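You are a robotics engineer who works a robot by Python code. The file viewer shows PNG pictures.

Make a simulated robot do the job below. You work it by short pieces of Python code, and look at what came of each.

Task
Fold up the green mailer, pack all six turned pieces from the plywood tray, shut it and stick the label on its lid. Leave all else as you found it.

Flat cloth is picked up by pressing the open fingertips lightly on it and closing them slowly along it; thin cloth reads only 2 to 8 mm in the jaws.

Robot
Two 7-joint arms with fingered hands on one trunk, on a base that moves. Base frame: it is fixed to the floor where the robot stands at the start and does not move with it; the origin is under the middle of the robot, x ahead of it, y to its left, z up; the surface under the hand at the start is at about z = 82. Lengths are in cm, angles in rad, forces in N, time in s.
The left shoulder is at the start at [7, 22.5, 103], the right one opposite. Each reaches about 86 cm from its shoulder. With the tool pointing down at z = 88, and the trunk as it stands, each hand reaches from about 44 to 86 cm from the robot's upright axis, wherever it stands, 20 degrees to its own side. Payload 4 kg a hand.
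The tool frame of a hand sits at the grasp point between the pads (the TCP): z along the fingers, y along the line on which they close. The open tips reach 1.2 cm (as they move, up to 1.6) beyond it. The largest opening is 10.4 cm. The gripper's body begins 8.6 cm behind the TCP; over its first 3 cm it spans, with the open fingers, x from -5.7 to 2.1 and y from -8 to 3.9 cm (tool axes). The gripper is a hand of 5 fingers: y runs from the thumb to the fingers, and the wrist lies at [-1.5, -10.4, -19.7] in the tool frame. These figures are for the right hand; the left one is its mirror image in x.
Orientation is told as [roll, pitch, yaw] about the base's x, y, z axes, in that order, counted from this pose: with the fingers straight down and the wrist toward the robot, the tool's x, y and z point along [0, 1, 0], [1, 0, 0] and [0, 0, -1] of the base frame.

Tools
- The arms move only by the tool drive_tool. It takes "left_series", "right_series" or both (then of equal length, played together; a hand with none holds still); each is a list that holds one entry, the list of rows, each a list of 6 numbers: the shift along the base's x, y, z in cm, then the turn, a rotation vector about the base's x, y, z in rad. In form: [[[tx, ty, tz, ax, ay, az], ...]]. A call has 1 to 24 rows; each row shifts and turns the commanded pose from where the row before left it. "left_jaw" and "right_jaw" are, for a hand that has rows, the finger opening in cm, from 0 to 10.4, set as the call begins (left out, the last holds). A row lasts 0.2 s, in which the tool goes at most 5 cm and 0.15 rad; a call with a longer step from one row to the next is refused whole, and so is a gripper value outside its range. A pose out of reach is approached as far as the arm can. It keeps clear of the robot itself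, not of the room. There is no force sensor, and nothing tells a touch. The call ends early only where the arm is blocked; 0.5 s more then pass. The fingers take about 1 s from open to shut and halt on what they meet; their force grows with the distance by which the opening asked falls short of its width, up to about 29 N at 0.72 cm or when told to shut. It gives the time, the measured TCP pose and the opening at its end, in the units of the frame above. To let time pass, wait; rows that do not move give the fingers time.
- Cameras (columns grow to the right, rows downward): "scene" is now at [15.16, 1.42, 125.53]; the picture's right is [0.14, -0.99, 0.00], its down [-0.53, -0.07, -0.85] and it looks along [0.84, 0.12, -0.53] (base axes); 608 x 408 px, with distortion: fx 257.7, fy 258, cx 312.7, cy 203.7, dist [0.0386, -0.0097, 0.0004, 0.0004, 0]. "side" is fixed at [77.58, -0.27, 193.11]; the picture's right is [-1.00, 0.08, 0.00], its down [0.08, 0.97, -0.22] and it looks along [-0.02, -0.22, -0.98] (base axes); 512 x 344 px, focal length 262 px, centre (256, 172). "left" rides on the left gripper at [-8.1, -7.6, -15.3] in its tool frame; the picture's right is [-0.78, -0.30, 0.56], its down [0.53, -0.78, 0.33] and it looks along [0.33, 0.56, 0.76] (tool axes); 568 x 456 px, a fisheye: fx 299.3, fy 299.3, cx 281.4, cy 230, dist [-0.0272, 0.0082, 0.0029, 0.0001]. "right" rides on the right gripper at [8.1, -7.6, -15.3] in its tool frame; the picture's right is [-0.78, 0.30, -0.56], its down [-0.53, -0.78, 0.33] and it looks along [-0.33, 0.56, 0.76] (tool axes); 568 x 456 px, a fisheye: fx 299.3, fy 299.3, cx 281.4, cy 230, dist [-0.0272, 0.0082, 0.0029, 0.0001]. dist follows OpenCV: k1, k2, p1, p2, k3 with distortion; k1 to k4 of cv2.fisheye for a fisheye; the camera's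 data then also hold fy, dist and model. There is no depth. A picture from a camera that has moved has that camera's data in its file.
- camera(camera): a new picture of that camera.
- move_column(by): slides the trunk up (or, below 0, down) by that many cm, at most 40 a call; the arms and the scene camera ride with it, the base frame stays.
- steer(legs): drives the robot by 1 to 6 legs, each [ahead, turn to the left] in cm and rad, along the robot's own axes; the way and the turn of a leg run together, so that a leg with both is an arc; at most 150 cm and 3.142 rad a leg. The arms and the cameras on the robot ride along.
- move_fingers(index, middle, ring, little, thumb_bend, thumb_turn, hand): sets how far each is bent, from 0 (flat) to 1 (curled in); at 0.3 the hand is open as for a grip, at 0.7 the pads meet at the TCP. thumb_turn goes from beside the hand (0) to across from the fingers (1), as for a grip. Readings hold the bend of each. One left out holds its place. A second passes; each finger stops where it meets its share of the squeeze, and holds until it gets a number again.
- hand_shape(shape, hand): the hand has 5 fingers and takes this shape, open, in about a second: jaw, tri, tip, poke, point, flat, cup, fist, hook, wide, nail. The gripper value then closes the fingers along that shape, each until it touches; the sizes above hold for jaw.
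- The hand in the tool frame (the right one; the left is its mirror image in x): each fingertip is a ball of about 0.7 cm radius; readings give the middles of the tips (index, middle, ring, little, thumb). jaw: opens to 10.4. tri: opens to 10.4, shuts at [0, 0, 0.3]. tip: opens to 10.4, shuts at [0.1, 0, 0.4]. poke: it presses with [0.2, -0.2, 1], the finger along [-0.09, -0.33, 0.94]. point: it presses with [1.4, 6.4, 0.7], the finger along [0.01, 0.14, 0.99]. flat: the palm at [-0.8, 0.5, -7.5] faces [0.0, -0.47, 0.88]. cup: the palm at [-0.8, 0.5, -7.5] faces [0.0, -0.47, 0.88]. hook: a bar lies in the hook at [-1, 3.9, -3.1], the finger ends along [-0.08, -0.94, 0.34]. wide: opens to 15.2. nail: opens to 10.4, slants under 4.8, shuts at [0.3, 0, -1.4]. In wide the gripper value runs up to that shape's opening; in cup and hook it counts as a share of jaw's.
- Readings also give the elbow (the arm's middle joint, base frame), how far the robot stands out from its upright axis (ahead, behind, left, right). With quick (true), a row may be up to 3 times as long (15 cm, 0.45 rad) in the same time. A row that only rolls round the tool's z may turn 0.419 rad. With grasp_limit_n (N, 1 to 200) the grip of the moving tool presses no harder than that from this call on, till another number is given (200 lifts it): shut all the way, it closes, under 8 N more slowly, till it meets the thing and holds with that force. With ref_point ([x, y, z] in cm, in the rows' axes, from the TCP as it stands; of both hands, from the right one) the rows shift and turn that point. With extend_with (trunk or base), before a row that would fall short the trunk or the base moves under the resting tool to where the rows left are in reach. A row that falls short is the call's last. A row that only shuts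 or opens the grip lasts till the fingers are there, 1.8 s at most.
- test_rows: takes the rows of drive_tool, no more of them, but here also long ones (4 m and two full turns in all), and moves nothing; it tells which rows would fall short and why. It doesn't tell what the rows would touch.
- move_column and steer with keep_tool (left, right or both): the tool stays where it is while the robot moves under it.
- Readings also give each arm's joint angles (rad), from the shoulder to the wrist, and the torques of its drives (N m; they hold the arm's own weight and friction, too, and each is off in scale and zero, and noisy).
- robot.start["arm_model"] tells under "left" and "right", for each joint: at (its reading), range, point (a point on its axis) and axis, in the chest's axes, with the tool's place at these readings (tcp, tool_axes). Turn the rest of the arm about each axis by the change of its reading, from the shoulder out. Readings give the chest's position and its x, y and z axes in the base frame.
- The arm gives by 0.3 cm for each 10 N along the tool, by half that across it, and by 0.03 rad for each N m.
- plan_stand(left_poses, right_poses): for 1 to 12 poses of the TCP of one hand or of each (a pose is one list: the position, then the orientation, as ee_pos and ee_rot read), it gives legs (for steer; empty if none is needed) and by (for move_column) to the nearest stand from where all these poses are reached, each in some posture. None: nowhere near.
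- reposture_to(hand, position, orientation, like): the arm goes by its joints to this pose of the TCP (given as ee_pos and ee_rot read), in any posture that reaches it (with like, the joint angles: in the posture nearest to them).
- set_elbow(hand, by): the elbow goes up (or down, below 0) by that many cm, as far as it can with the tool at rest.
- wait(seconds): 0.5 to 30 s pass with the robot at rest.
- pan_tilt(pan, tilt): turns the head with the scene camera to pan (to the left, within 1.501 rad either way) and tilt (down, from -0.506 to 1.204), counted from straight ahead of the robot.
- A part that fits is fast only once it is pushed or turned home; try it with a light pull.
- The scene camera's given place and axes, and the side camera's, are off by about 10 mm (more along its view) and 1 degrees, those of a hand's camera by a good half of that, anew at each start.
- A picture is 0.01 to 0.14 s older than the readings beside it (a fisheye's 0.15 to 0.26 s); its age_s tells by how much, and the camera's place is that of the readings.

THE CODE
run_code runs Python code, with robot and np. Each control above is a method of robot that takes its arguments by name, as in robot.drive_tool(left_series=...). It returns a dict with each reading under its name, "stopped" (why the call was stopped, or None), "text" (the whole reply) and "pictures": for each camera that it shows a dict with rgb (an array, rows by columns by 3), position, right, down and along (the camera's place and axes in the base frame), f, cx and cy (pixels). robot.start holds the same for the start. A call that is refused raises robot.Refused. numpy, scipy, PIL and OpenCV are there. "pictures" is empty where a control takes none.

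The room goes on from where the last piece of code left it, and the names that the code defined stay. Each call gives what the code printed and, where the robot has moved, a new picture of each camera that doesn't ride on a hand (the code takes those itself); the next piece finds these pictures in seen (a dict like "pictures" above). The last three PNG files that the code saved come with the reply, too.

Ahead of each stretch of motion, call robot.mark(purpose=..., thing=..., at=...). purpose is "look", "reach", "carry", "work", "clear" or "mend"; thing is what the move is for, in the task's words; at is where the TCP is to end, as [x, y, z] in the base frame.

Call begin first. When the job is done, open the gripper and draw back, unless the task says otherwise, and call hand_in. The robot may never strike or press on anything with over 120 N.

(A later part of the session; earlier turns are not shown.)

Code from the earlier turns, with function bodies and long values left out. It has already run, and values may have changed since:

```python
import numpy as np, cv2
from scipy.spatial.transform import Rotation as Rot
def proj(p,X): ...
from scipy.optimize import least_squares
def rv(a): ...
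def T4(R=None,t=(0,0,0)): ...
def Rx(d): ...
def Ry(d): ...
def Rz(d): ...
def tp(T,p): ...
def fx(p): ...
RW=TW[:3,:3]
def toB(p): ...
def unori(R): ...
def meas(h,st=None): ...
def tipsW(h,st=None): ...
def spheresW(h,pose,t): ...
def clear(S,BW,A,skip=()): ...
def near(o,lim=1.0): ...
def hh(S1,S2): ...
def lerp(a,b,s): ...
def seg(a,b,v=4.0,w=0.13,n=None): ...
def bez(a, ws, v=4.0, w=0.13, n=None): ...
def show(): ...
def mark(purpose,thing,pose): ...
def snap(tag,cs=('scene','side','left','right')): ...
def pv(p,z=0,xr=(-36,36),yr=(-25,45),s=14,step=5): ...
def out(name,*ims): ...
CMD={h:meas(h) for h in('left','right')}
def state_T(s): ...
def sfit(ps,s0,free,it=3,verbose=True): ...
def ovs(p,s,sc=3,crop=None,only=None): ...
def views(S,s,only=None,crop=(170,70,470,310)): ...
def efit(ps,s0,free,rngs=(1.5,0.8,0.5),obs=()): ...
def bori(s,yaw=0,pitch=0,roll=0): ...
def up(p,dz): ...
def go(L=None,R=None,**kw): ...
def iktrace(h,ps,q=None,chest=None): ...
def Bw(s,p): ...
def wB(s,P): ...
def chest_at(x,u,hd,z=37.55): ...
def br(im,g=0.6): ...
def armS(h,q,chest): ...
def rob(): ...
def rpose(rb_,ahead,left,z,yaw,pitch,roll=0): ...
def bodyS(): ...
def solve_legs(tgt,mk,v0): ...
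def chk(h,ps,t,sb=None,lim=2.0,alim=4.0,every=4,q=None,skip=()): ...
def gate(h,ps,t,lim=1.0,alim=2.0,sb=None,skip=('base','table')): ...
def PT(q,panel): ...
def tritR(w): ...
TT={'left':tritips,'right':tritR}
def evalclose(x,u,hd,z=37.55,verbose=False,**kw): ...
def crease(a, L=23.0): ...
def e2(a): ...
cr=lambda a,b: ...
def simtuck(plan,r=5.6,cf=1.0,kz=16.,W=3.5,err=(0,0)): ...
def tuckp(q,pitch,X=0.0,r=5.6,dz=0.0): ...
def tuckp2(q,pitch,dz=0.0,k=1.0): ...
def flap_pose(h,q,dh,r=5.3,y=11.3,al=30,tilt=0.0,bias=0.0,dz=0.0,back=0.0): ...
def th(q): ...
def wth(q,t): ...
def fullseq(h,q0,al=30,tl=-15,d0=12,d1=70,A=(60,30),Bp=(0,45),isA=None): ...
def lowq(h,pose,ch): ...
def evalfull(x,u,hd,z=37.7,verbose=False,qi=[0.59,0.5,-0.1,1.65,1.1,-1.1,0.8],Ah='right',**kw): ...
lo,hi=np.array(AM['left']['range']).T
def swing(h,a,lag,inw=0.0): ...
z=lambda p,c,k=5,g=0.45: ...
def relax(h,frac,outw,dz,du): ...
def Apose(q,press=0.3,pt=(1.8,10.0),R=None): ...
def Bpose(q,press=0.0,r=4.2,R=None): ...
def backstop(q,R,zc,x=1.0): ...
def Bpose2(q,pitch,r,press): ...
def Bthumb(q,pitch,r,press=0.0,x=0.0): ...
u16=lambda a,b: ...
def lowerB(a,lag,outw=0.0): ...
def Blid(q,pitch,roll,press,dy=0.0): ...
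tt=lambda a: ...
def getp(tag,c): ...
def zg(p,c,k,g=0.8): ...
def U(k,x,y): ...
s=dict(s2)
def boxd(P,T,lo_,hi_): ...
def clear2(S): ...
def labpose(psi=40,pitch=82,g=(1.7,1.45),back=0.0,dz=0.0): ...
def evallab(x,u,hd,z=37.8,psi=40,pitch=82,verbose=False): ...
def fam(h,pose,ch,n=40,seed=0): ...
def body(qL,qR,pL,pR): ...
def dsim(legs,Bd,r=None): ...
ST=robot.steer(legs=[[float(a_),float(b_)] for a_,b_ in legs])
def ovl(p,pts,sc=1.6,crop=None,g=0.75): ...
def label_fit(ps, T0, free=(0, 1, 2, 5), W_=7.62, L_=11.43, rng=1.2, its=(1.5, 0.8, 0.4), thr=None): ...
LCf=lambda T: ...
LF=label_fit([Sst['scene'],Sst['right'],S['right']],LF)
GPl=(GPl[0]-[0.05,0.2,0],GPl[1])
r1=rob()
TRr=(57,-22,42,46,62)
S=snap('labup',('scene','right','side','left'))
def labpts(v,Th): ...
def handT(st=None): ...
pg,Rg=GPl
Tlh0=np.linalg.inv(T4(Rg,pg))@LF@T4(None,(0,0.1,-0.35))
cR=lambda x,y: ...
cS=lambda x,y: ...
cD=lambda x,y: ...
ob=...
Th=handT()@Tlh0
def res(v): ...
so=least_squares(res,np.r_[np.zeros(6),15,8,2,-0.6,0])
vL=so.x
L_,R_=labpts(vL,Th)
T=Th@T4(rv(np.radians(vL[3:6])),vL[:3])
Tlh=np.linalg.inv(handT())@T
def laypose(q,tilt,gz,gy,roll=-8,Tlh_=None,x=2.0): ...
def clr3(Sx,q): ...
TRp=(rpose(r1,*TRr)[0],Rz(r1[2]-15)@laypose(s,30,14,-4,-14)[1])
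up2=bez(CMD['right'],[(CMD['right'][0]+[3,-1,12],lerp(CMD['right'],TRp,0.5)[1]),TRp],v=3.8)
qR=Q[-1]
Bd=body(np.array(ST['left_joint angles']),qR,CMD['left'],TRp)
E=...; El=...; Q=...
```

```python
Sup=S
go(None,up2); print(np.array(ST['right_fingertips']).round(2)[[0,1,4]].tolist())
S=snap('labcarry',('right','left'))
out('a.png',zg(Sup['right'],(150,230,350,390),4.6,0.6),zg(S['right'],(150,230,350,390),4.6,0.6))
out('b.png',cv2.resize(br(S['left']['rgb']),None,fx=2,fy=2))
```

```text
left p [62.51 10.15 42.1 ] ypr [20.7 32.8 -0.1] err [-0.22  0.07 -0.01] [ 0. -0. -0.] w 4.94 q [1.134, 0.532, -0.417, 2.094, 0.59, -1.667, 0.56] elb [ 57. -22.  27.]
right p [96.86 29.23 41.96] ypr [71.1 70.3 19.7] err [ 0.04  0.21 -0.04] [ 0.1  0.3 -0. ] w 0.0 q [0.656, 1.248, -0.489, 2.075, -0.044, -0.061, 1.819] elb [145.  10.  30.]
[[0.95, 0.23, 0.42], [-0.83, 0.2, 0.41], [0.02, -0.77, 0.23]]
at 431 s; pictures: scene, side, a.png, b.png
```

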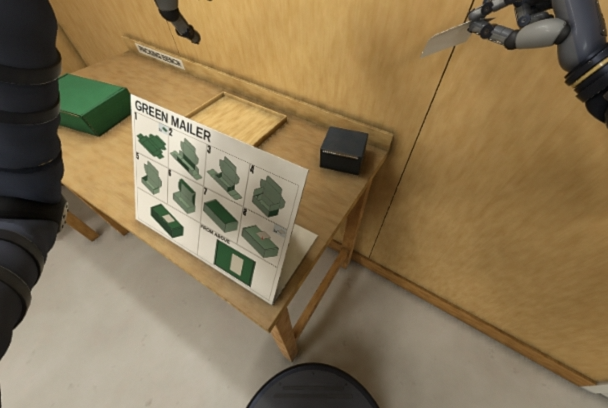

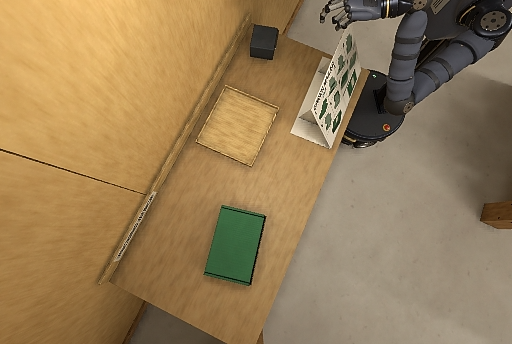

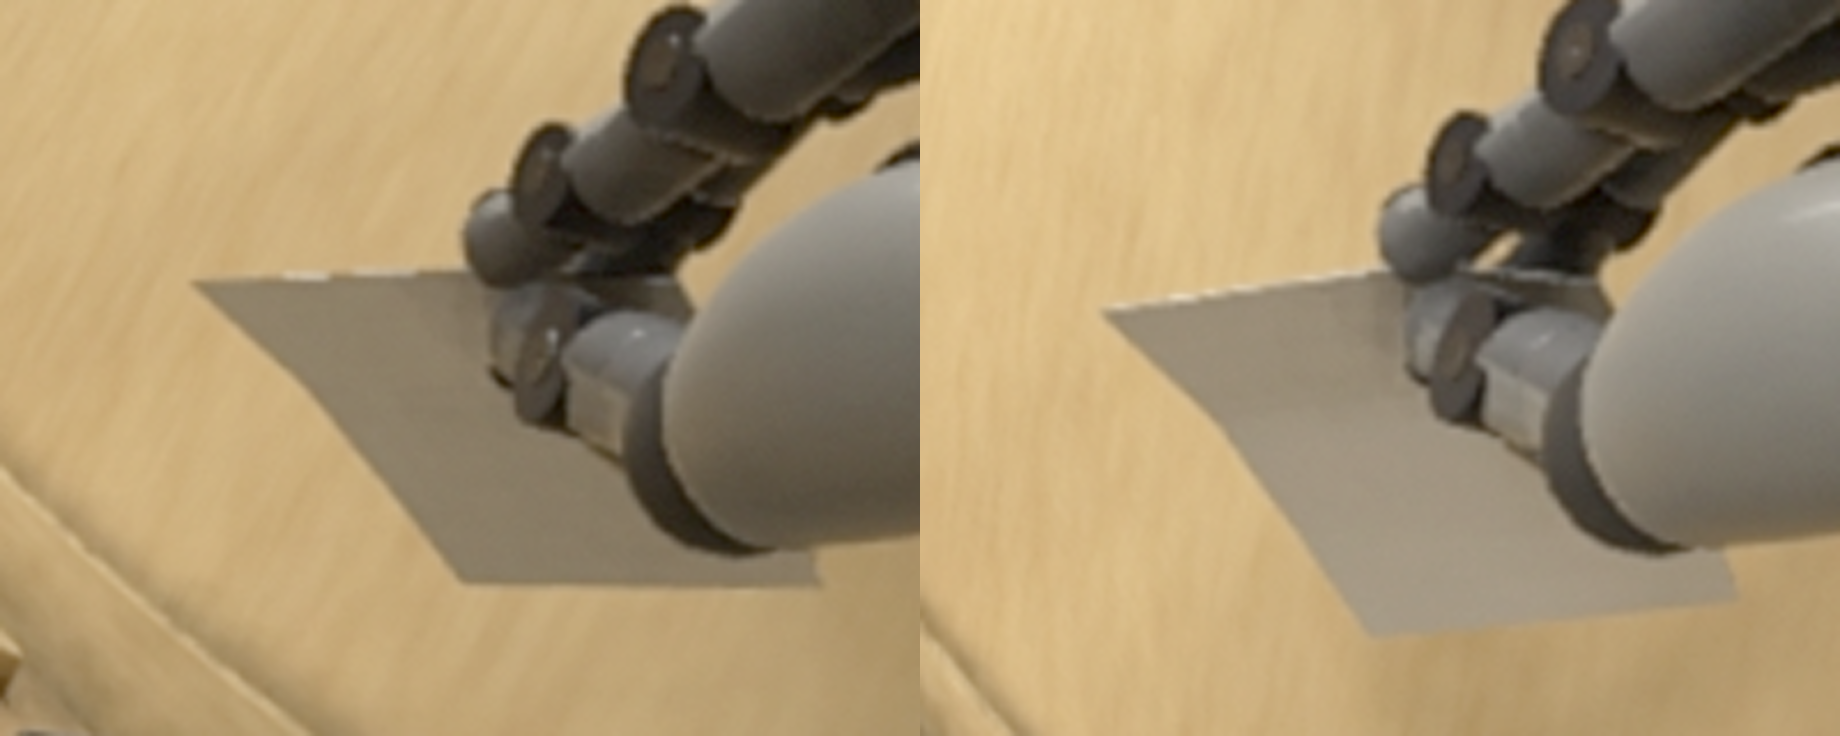

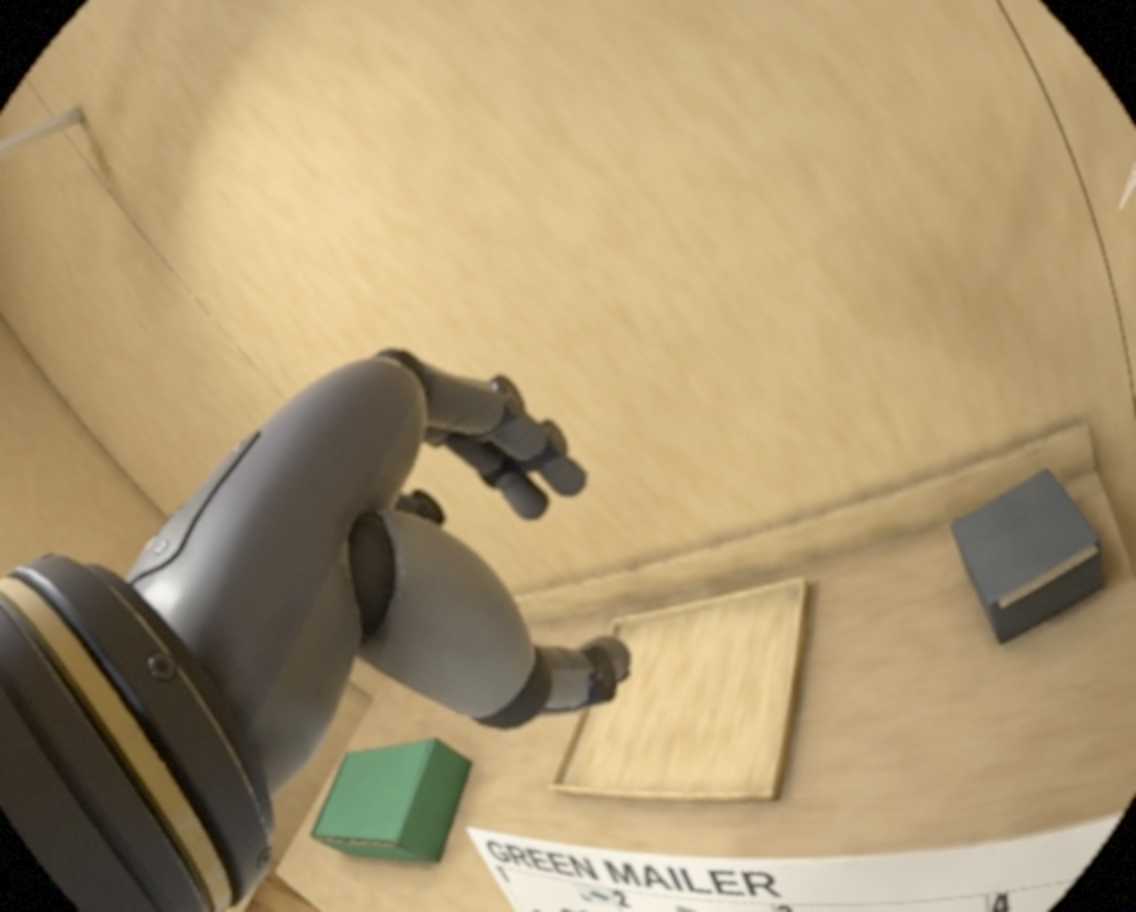

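```python
Sc=S; ST=robot.wait(seconds=1.5); S=snap('labcarry2',('right','scene')); print(np.array(ST['right_fingertips']).round(2)[[0,1,4]].tolist())
a_=Sc['right']['rgb'].astype(float); b_=S['right']['rgb'].astype(float); df=np.clip(128+3*(b_-a_),0,255).astype(np.uint8)
out('a.png',zg(S['right'],(170,250,340,380),5.5,0.6),zg(dict(rgb=df),(170,250,340,380),5.5,1))
out('b.png',zg(S['scene'],(410,0,540,75),10,0.7),zg(S['right'],(235,260,315,330),8,0.5))
```

```text
[[0.95, 0.23, 0.42], [-0.83, 0.2, 0.41], [0.02, -0.77, 0.23]]
at 433 s; pictures: scene, side, a.png, b.png
```

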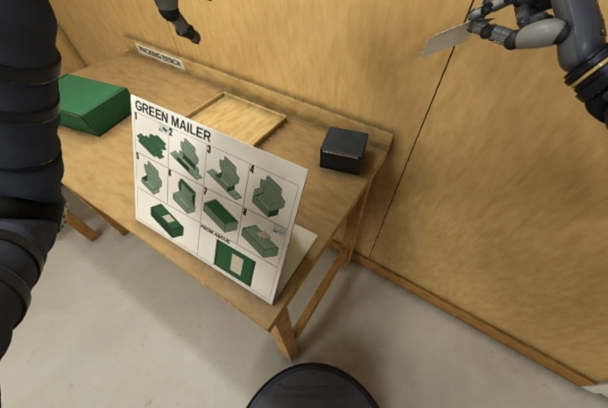

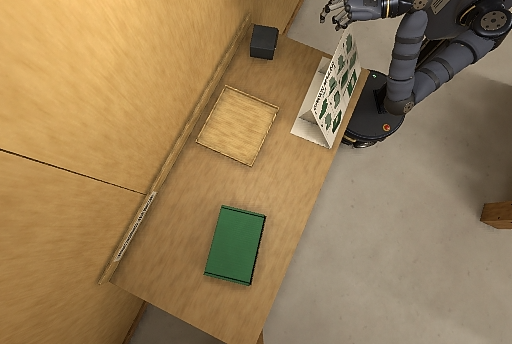

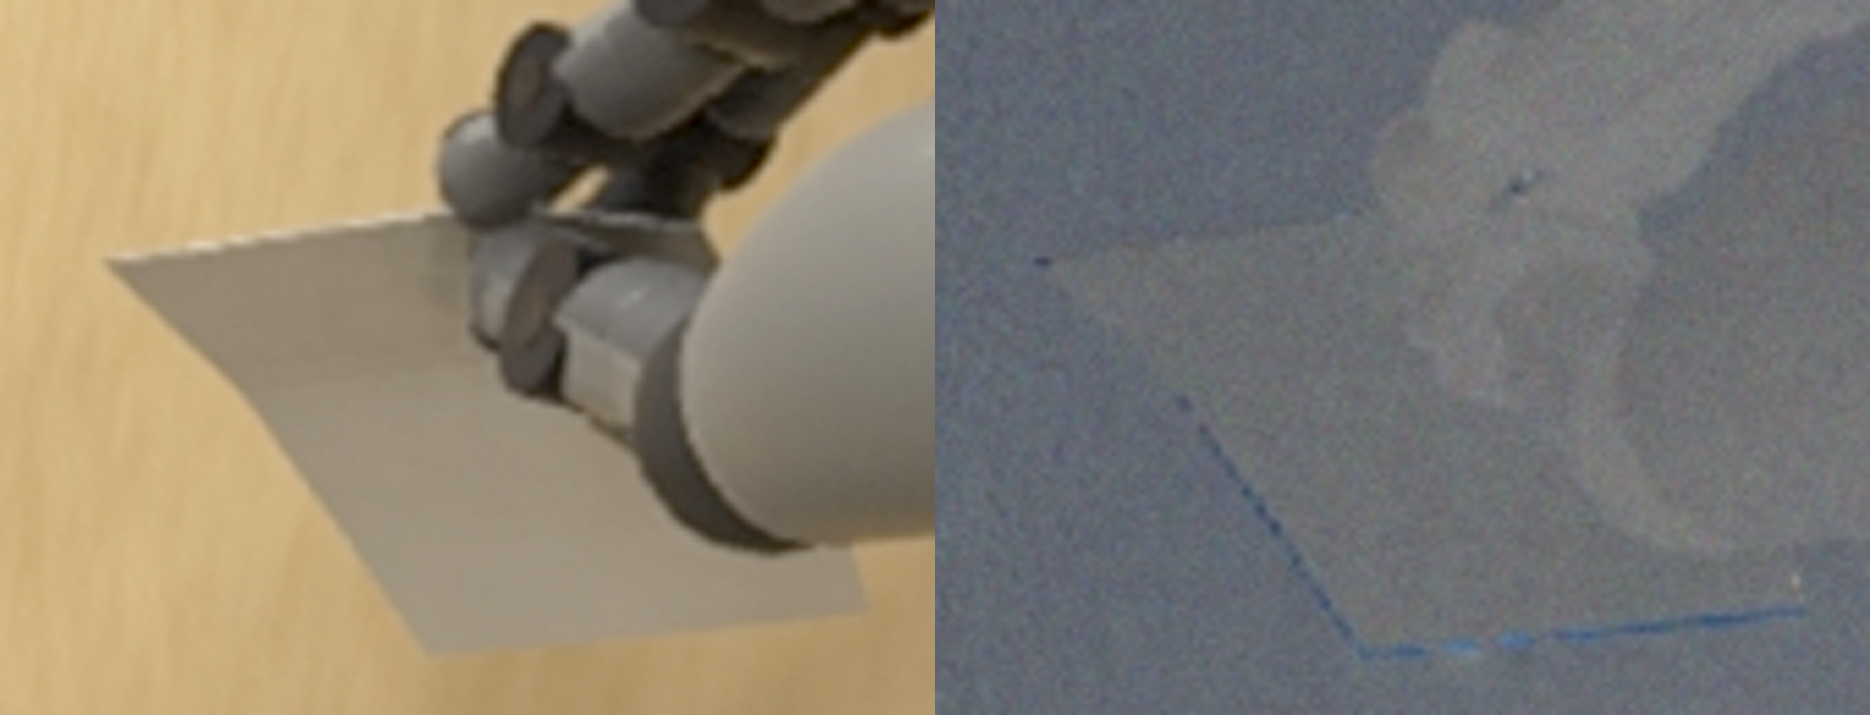

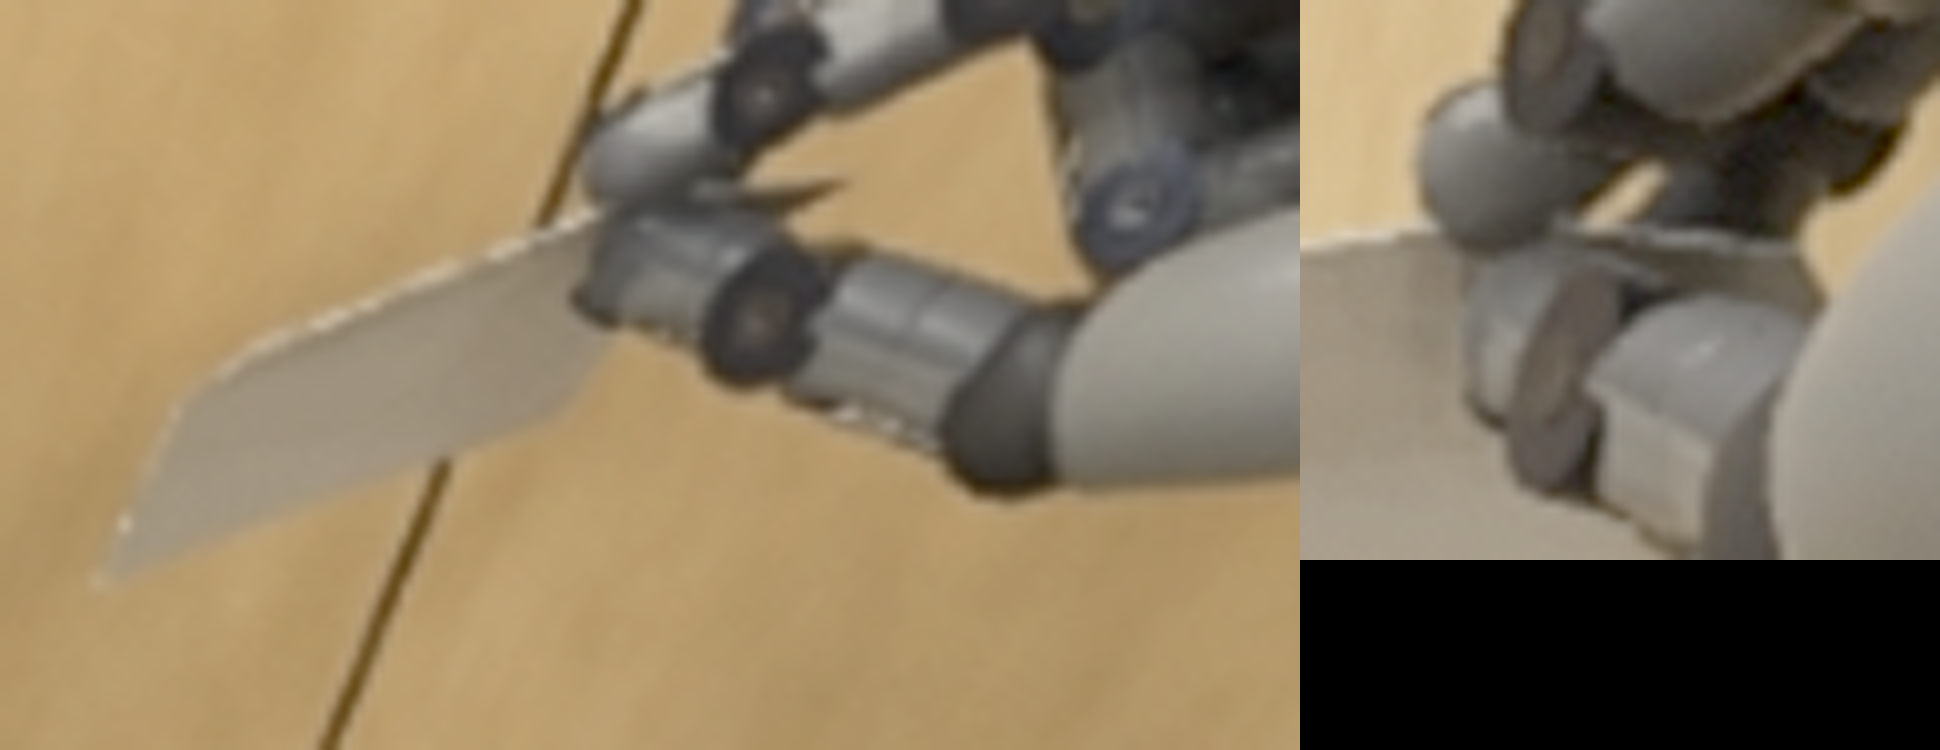

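```python
import inspect
print(rob())
legs=solve_legs(np.array((-3,-50,15.)),lambda v:[[-11.3,0],[-35,v[0]],[v[1],0],[0,v[2]]],[-2.27,-90,2.0])
dsim(legs,bodyS())
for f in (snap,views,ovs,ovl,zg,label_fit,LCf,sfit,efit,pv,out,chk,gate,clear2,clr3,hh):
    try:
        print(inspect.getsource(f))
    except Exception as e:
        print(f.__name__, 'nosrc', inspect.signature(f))
```

```text
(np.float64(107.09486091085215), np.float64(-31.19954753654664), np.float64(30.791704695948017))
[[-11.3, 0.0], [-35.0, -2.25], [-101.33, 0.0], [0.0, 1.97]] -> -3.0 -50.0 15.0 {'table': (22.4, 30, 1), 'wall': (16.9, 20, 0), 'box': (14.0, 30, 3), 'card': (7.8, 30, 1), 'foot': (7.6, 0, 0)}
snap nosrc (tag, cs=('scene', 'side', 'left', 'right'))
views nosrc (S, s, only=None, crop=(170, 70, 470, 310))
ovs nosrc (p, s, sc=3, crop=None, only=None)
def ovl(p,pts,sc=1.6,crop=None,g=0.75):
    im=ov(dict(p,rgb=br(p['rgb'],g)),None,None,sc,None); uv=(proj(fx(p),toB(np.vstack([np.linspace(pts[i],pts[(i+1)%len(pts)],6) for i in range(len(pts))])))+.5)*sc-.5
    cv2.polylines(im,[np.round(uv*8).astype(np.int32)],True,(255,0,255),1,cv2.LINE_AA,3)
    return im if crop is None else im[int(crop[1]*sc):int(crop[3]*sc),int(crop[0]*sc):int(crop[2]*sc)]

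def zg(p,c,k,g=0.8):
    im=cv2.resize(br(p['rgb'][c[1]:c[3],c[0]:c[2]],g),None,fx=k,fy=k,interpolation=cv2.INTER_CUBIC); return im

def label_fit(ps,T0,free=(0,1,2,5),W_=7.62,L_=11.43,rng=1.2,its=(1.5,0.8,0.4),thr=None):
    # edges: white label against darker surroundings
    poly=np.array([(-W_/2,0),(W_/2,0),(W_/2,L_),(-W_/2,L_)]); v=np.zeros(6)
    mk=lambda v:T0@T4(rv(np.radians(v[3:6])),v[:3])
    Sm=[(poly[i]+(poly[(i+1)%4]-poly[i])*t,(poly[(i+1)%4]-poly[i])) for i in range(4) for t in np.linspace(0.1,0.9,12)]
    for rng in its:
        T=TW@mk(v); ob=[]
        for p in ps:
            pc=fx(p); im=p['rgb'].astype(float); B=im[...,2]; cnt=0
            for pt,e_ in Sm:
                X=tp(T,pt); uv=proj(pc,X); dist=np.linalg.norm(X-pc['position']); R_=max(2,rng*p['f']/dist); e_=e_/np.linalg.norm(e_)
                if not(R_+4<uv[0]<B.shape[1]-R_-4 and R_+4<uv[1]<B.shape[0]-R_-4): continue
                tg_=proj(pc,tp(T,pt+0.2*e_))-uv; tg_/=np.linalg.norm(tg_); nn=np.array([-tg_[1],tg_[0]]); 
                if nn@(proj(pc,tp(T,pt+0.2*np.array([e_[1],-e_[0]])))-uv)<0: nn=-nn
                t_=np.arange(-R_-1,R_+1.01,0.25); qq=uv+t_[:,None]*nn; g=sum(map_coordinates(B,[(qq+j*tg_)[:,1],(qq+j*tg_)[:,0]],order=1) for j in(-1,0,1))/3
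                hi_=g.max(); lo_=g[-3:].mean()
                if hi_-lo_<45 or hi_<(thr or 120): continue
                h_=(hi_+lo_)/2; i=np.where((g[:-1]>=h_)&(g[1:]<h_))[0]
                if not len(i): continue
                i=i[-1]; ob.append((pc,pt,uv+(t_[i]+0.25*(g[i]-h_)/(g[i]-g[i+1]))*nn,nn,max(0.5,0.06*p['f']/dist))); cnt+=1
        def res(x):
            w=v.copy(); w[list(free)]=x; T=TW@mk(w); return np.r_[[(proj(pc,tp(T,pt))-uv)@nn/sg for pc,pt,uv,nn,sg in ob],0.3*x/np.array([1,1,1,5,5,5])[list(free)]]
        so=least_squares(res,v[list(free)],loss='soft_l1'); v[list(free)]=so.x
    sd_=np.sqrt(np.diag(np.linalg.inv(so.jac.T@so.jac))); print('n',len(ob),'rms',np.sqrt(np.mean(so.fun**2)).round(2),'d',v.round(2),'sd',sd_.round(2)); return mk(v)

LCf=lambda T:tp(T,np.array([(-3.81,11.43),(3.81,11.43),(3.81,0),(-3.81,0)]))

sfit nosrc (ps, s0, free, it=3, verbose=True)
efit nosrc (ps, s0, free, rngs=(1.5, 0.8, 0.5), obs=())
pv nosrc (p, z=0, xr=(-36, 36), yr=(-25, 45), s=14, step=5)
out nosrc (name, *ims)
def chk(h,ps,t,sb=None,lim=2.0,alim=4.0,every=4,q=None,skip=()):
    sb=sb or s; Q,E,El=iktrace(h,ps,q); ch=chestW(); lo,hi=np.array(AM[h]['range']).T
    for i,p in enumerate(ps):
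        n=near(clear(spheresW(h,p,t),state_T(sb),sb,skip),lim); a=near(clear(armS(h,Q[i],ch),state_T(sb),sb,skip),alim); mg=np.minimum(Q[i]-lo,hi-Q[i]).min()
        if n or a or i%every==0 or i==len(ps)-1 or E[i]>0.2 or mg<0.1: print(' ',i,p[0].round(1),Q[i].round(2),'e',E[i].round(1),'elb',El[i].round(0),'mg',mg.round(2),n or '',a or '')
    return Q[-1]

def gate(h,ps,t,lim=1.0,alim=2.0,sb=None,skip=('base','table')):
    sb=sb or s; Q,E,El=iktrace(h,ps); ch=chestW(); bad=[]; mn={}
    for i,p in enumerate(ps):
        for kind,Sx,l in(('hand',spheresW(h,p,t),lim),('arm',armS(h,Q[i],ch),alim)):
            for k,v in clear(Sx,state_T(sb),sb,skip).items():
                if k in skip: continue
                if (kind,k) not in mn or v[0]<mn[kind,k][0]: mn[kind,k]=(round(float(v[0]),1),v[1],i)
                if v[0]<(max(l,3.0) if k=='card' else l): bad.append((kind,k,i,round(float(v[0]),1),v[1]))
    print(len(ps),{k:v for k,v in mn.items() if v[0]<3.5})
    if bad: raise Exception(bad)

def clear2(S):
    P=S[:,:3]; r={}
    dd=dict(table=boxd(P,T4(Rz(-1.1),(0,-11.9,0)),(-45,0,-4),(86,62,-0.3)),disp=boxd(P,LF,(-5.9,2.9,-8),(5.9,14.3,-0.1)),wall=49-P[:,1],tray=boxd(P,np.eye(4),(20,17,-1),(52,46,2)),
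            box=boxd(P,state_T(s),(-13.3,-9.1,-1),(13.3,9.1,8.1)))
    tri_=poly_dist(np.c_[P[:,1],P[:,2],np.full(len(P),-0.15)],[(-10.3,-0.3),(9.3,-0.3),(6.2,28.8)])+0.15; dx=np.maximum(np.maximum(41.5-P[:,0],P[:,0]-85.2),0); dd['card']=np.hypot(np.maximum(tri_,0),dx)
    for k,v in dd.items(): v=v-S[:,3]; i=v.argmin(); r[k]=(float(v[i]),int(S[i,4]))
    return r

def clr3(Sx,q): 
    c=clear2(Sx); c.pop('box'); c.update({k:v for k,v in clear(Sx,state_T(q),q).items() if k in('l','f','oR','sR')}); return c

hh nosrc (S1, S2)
at 433 s; pictures: none, as the robot has not moved
```

```python
p0=robot.camera(camera='right')['pictures']['right']
mark('carry','label',(tp(state_T(s),[4,-5,20]),None))
r=robot.steer(legs=[[float(a),float(b)] for a,b in legs[:2]]); print(r['stopped']); ST=r
for h in('left','right'): CMD[h]=meas(h)
print(rob()); 
p1=robot.camera(camera='right')['pictures']['right']
out('a',zg(p0,(100,60,500,420),2),zg(p1,(100,60,500,420),2))
```

```text
None
(np.float64(97.25684639396663), np.float64(-63.94232033247138), np.float64(-98.06154642146608))
Traceback (most recent call last):
  File "code249", line 7, in <module>
    out('a',zg(p0,(100,60,500,420),2),zg(p1,(100,60,500,420),2))
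    ~~~^^^^^^^^^^^^^^^^^^^^^^^^^^^^^^^^^^^^^^^^^^^^^^^^^^^^^^^^^
ValueError: unknown file extension:
at 440 s; pictures: scene, side
```

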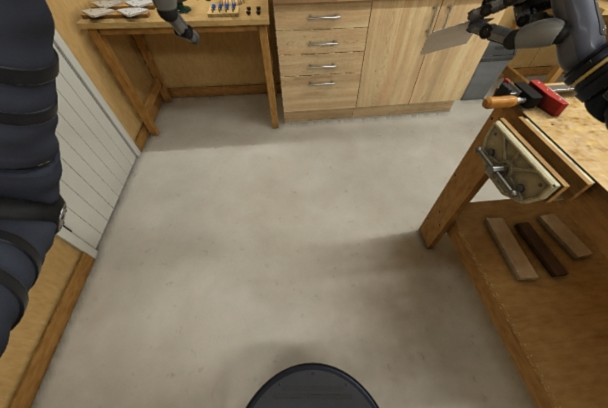

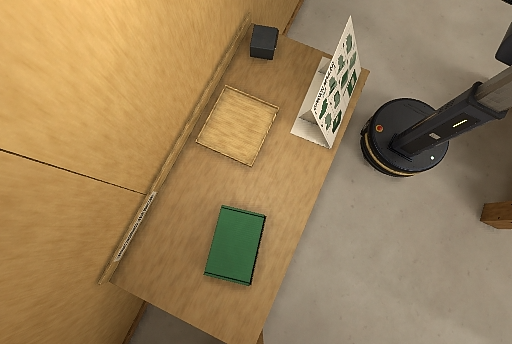

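```python
out('a.png',zg(p0,(100,60,500,420),2),zg(p1,(100,60,500,420),2))
legs2=solve_legs(np.array((-3,-50,15.)),lambda v:[[v[1],v[0]],[0,v[2]]],[0,-100,2.0]); dsim(legs2,bodyS())
```

```text
[[-101.22, 0.01], [0.0, 1.97]] -> -3.0 -50.0 15.0 {'table': (22.5, 30, 1), 'box': (14.1, 30, 1), 'card': (12.9, 30, 1), 'foot': (24.3, 0, 0)}
at 440 s; pictures: a.png
```

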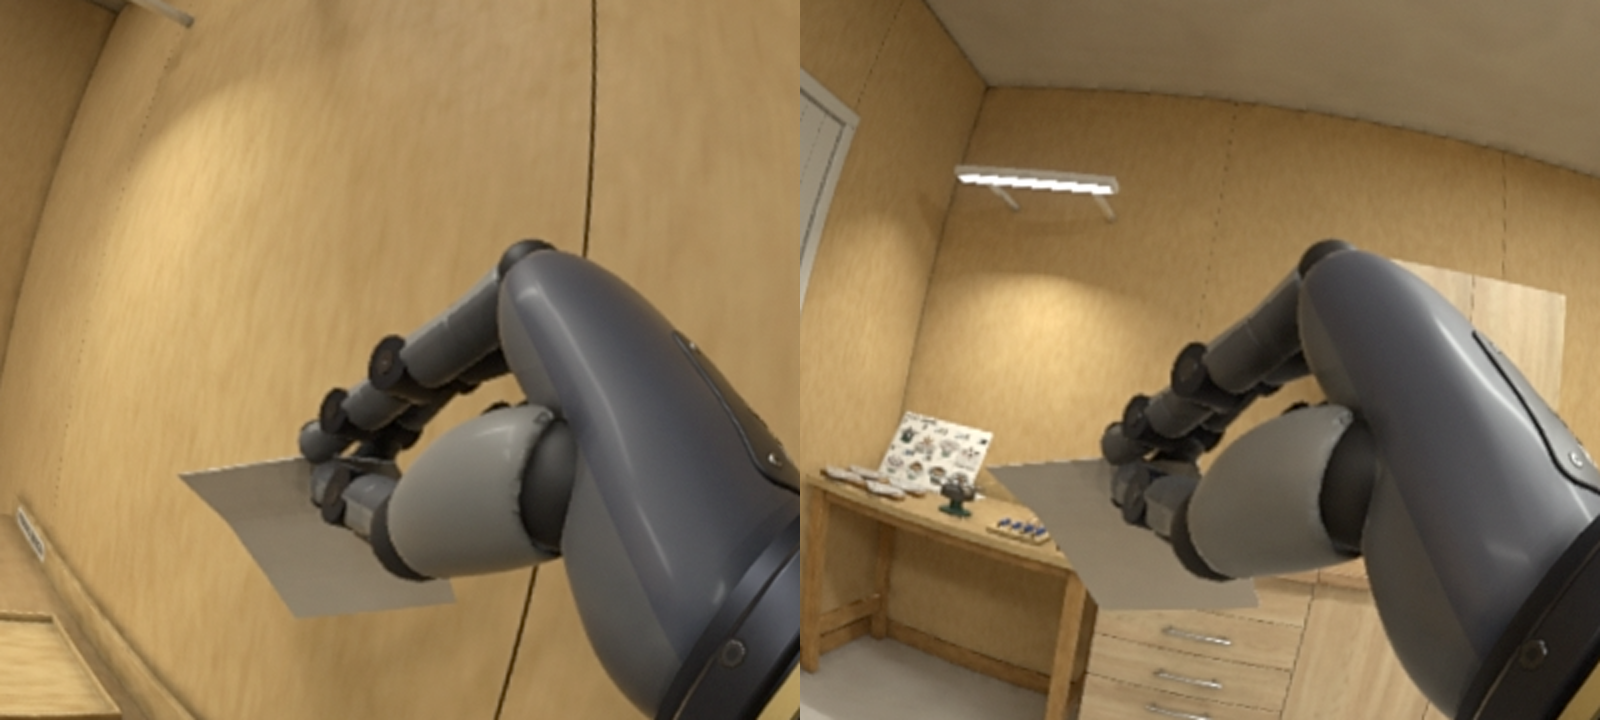

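```python
r=robot.steer(legs=[[float(a),float(b)] for a,b in legs2]); print(r['stopped']); ST=r
for h in('left','right'): CMD[h]=meas(h)
print(rob()); 
S=snap('lay0')
print(type(S), list(S.keys()) if hasattr(S,'keys') else len(S))
out('a.png',zg(p1,(100,60,500,420),2),zg(S['right'],(100,60,500,420),2))
show()
```

```text
None
(np.float64(-5.146108128690063), np.float64(-49.84727847262908), np.float64(14.825226139803183))
<class 'dict'> ['scene', 'side', 'left', 'right']
left p [-36.32   1.47  41.95] ypr [ 4.9 32.8  0. ] err [0. 0. 0.] [0. 0. 0.] w 4.94 q [1.133, 0.532, -0.415, 2.096, 0.59, -1.669, 0.562] elb [-51. -27.  27.]
right p [ 2.02 10.25 42.02] ypr [55.2 70.2 19.8] err [0. 0. 0.] [0. 0. 0.] w 0.0 q [0.665, 1.25, -0.496, 2.073, -0.037, -0.061, 1.817] elb [ 43. -22.  30.]
at 450 s; pictures: scene, side, a.png
```

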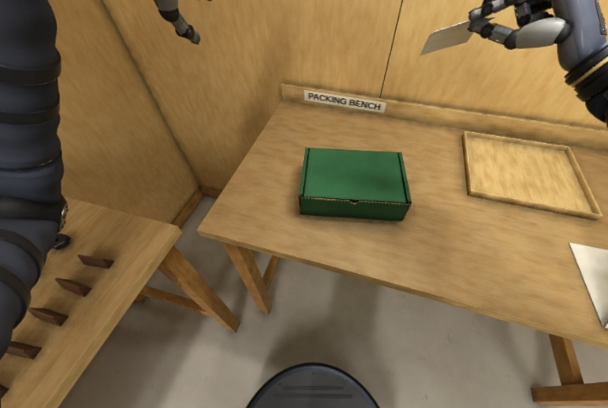

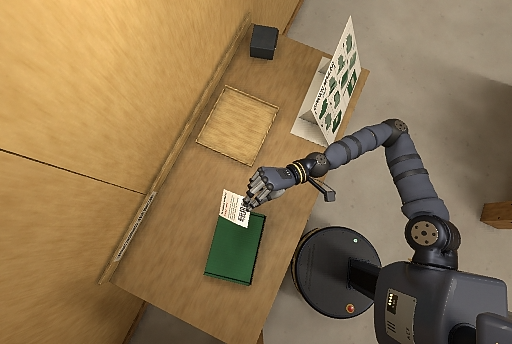

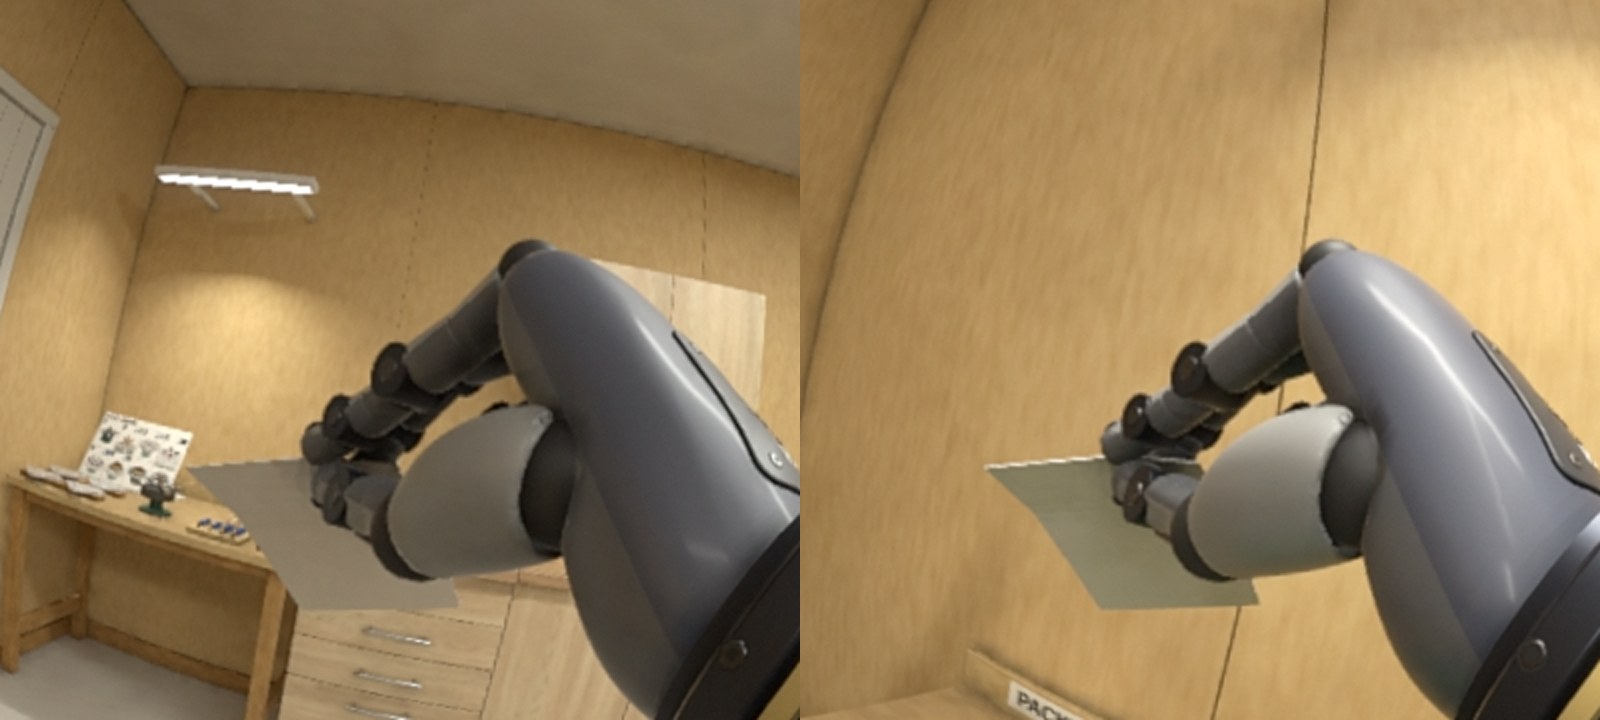

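```python
out('a.png',ovs(S['scene'],s,sc=6,crop=(280,130,430,240)))
out('b.png',ovs(S['side'],s,sc=7,crop=(180,175,290,295)))
out('c.png',S['left']['rgb'],S['right']['rgb'])
```

```text
at 450 s; pictures: a.png, b.png, c.png
```

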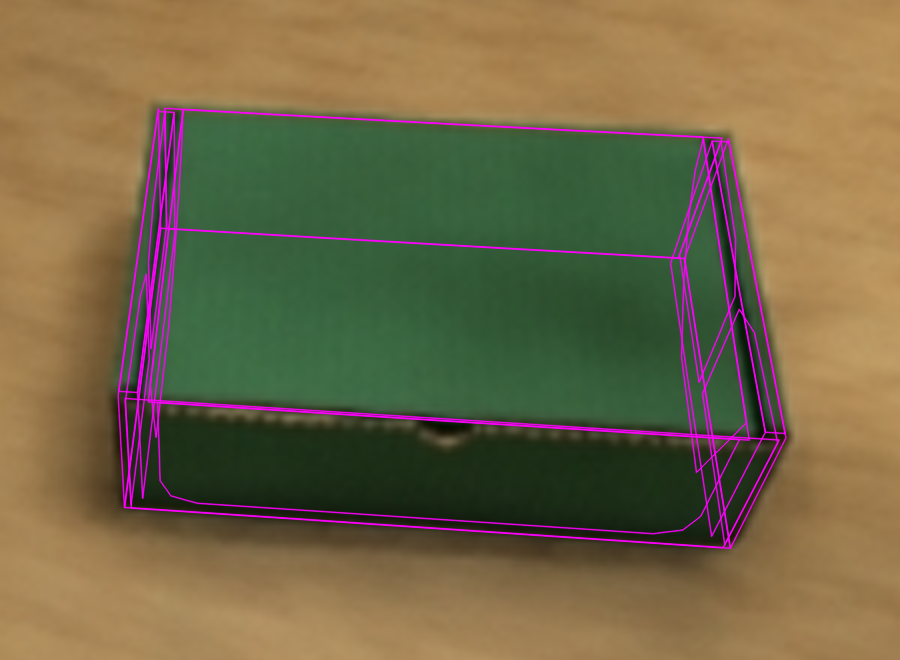

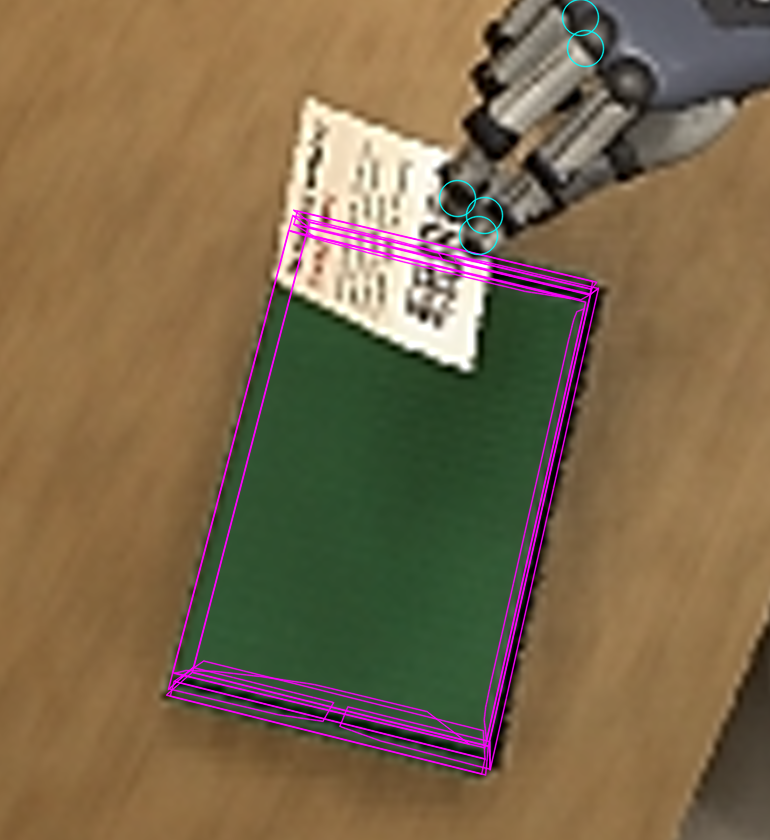

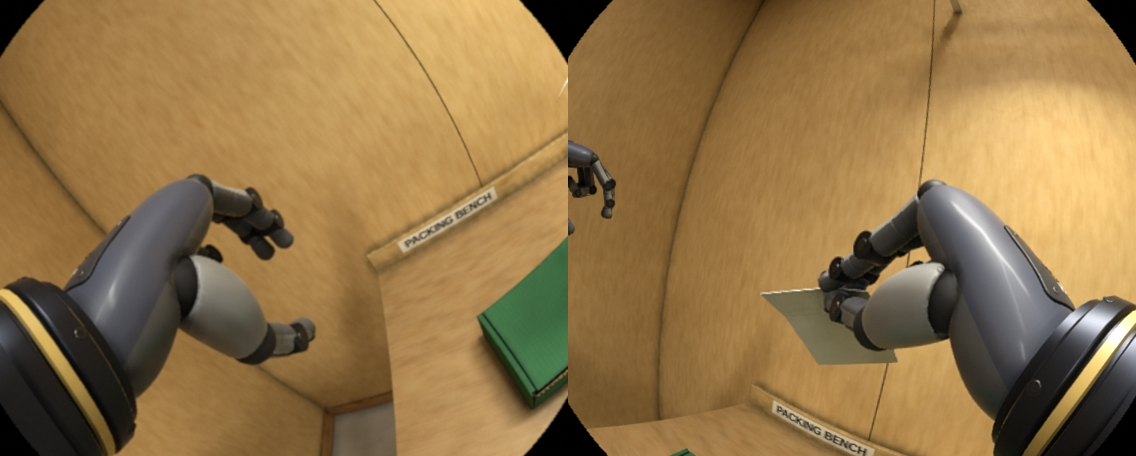

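```python
Th=handT()
v0=np.r_[Tlh[:3,3],np.degrees(Rot.from_matrix(Tlh[:3,:3]).as_rotvec()) if 'Rot' in globals() else np.degrees(__import__('scipy.spatial.transform',fromlist=['Rotation']).Rotation.from_matrix(Tlh[:3,:3]).as_rotvec()),0,0,0]
L_,R_=labpts(v0,Th); pts=np.vstack([L_,R_[::-1]])
print(pts.round(1))
out('a.png',ovl(S['right'],pts,6,(170,260,350,380)))
out('b.png',ovl(S['scene'],pts,10,(410,0,510,65)))
out('c.png',ovl(S['side'],pts,14,(210,180,265,235)))
```

```text
[[-3.7  8.5 40.6]
 [-3.8 11.  39.2]
 [-3.9 13.5 37.8]
 [-4.  16.  36.5]
 [-4.2 18.4 35.1]
 [ 3.1 19.8 36.9]
 [ 3.2 17.3 38.3]
 [ 3.3 14.8 39.7]
 [ 3.5 12.3 41. ]
 [ 3.6  9.8 42.4]]
at 450 s; pictures: a.png, b.png, c.png
```

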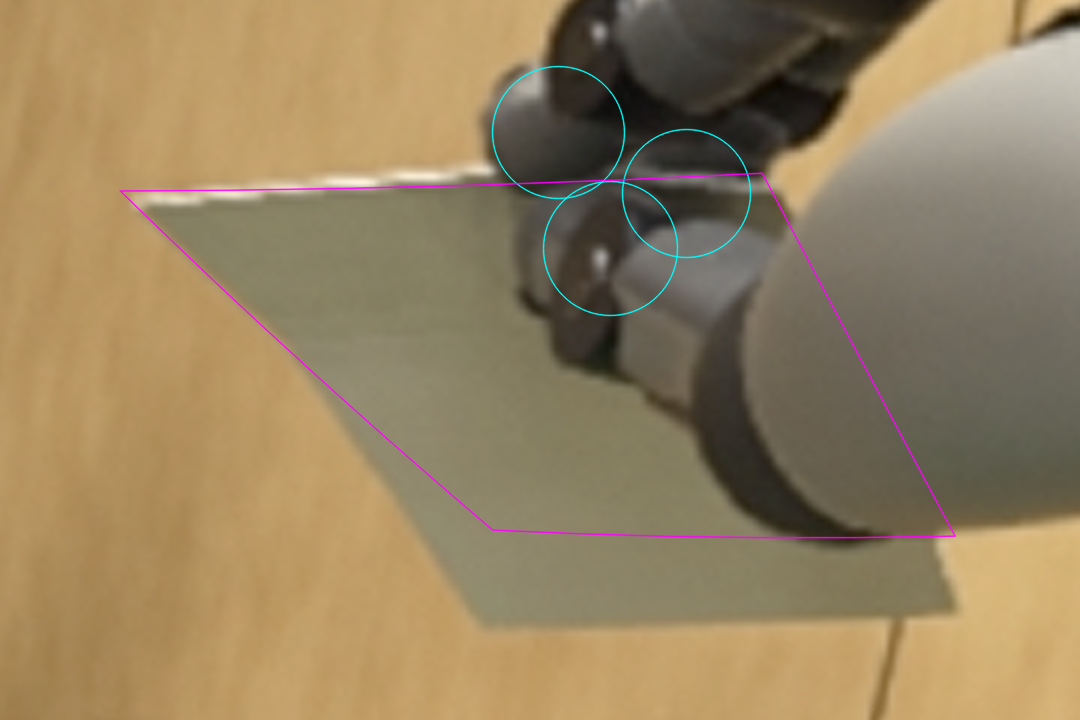

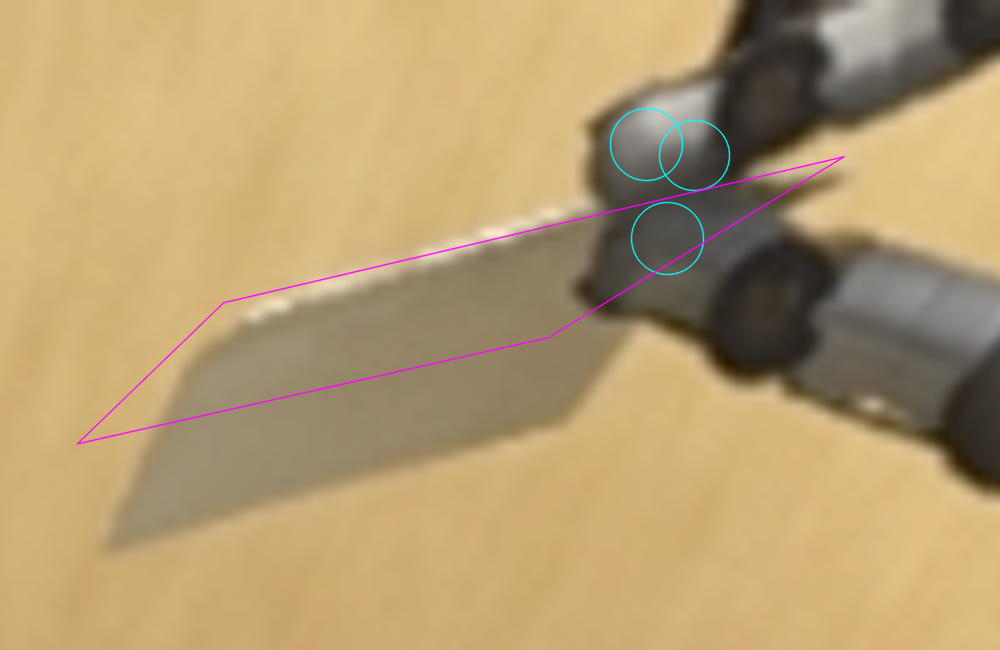

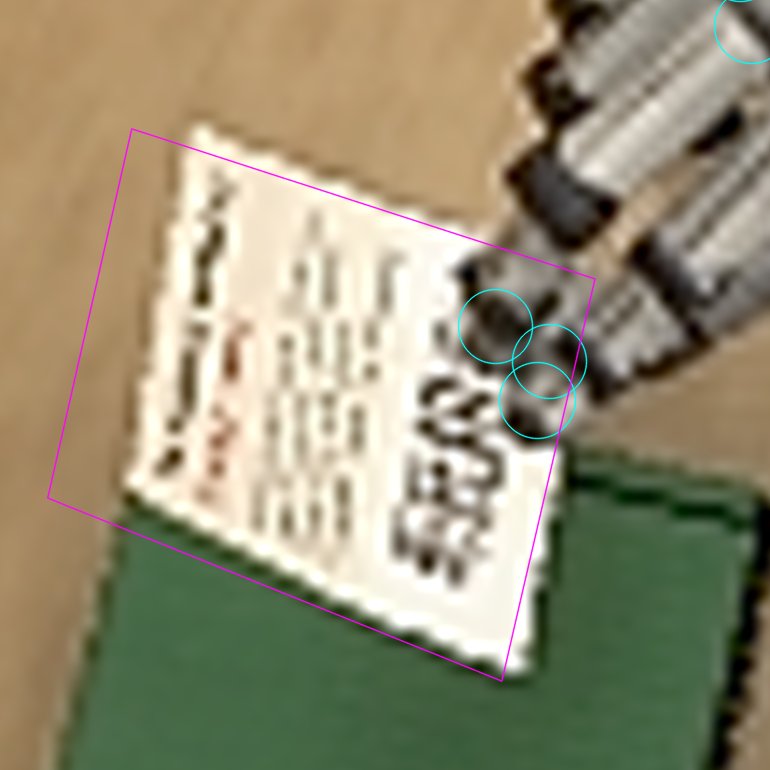

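```python
from scipy.spatial.transform import Rotation as Rot_
def lab3(v,Th):
    T=Th@T4(rv(np.radians(v[3:6])),v[:3]); L_=[];R_=[]
    for k in range(4):
        L_.append(tp(T,[-3.81,0,0])); R_.append(tp(T,[3.81,0,0]))
        if k<3: T=T@T4(Rx(-v[6+k]) if k<2 else None,(0,3.81,0))
    return np.array(L_),np.array(R_)
def pk(x,y,c,k): return np.array([c[0]+(x+.5)/k-.5,c[1]+(y+.5)/k-.5])
obs=[('right',0,0,pk(140,207,(170,260),6)),('right',0,1,pk(285,342,(170,260),6)),('right',0,3,pk(482,629,(170,260),6)),('right',1,3,pk(960,611,(170,260),6)),('right',1,0,pk(772,190,(170,260),6)),
('scene',0,0,pk(243,322,(410,0),10)),('scene',0,1,pk(197,357,(410,0),10)),('scene',0,3,pk(103,553,(410,0),10)),('scene',1,3,pk(568,420,(410,0),10)),('scene',1,0,pk(848,178,(410,0),10)),
('side',0,0,pk(530,678,(210,180),14)),('side',0,3,pk(125,492,(210,180),14)),('side',1,3,pk(192,124,(210,180),14))]
def fitlab(obs,S,Th,v0):
    cams=sorted(set(o[0] for o in obs)-{'right'})
    def res(x):
        P=lab3(x[:8],Th); r=[]
        for c,sd,k,uv in obs:
            off=x[8+2*cams.index(c):10+2*cams.index(c)] if c in cams else 0
            r+=list(proj(fx(S[c]),toB(P[sd][k]))+off-uv)
        return np.r_[r,x[8:]*0.7]
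    so=least_squares(res,np.r_[v0[:8],np.zeros(2*len(cams))]); print(so.fun.round(1),so.x.round(2)); return so.x[:8]
vl=fitlab(obs,S,Th,np.r_[v0[:6],15,0])
L_,R_=lab3(vl,Th); pts=np.vstack([L_,R_[::-1]]); print(pts.round(1))
Tlh_old=Tlh.copy(); Tlh=T4(rv(np.radians(vl[3:6])),vl[:3]); print(Tlh.round(3))
Tl=Th@Tlh; print('label axes',Tl[:3,:3].round(2))
print('tips in label frame',tp(np.linalg.inv(Tl),tipsW('right')).round(2))
out('a.png',ovl(S['right'],pts,6,(170,260,350,380)))
out('b.png',ovl(S['scene'],pts,10,(410,0,510,65)))
out('c.png',ovl(S['side'],pts,14,(210,180,265,235)))
```

```text
[-1.3  1.5  0.4 -0.2  0.4 -1.9 -0.3  1.5  0.8 -0.8 -0.3  0.4 -1.3  0.4 -0.2 -0.8  0.   1.1  1.  -1.3 -0.9 -0.3 -0.3 -0.1  0.5  0.3  1.   0.3  1.
  0.2] [  1.56  -0.85   1.45 -35.65  86.97  94.42   6.09  19.55   1.42   0.44   1.37   0.23]
[[-3.6  8.6 40.3]
 [-3.8 12.  38.7]
 [-3.9 15.3 36.7]
 [-3.5 17.7 33.8]
 [ 3.7 19.1 35.8]
 [ 3.4 16.7 38.7]
 [ 3.4 13.4 40.7]
 [ 3.7 10.  42.3]]
[[-0.564 -0.811  0.156  1.562]
 [ 0.222  0.033  0.974 -0.85 ]
 [-0.795  0.584  0.161  1.454]
 [ 0.     0.     0.     1.   ]]
label axes [[ 0.95 -0.06 -0.31]
 [ 0.18  0.9   0.39]
 [ 0.26 -0.43  0.86]]
tips in label frame [[ 1.4  -0.01  0.79]
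 [ 2.43  1.27  0.63]
 [ 8.79 -1.42 -1.55]
 [ 9.84 -0.71 -1.97]
 [ 1.91  0.53 -0.33]]
at 450 s; pictures: a.png, b.png, c.png
```

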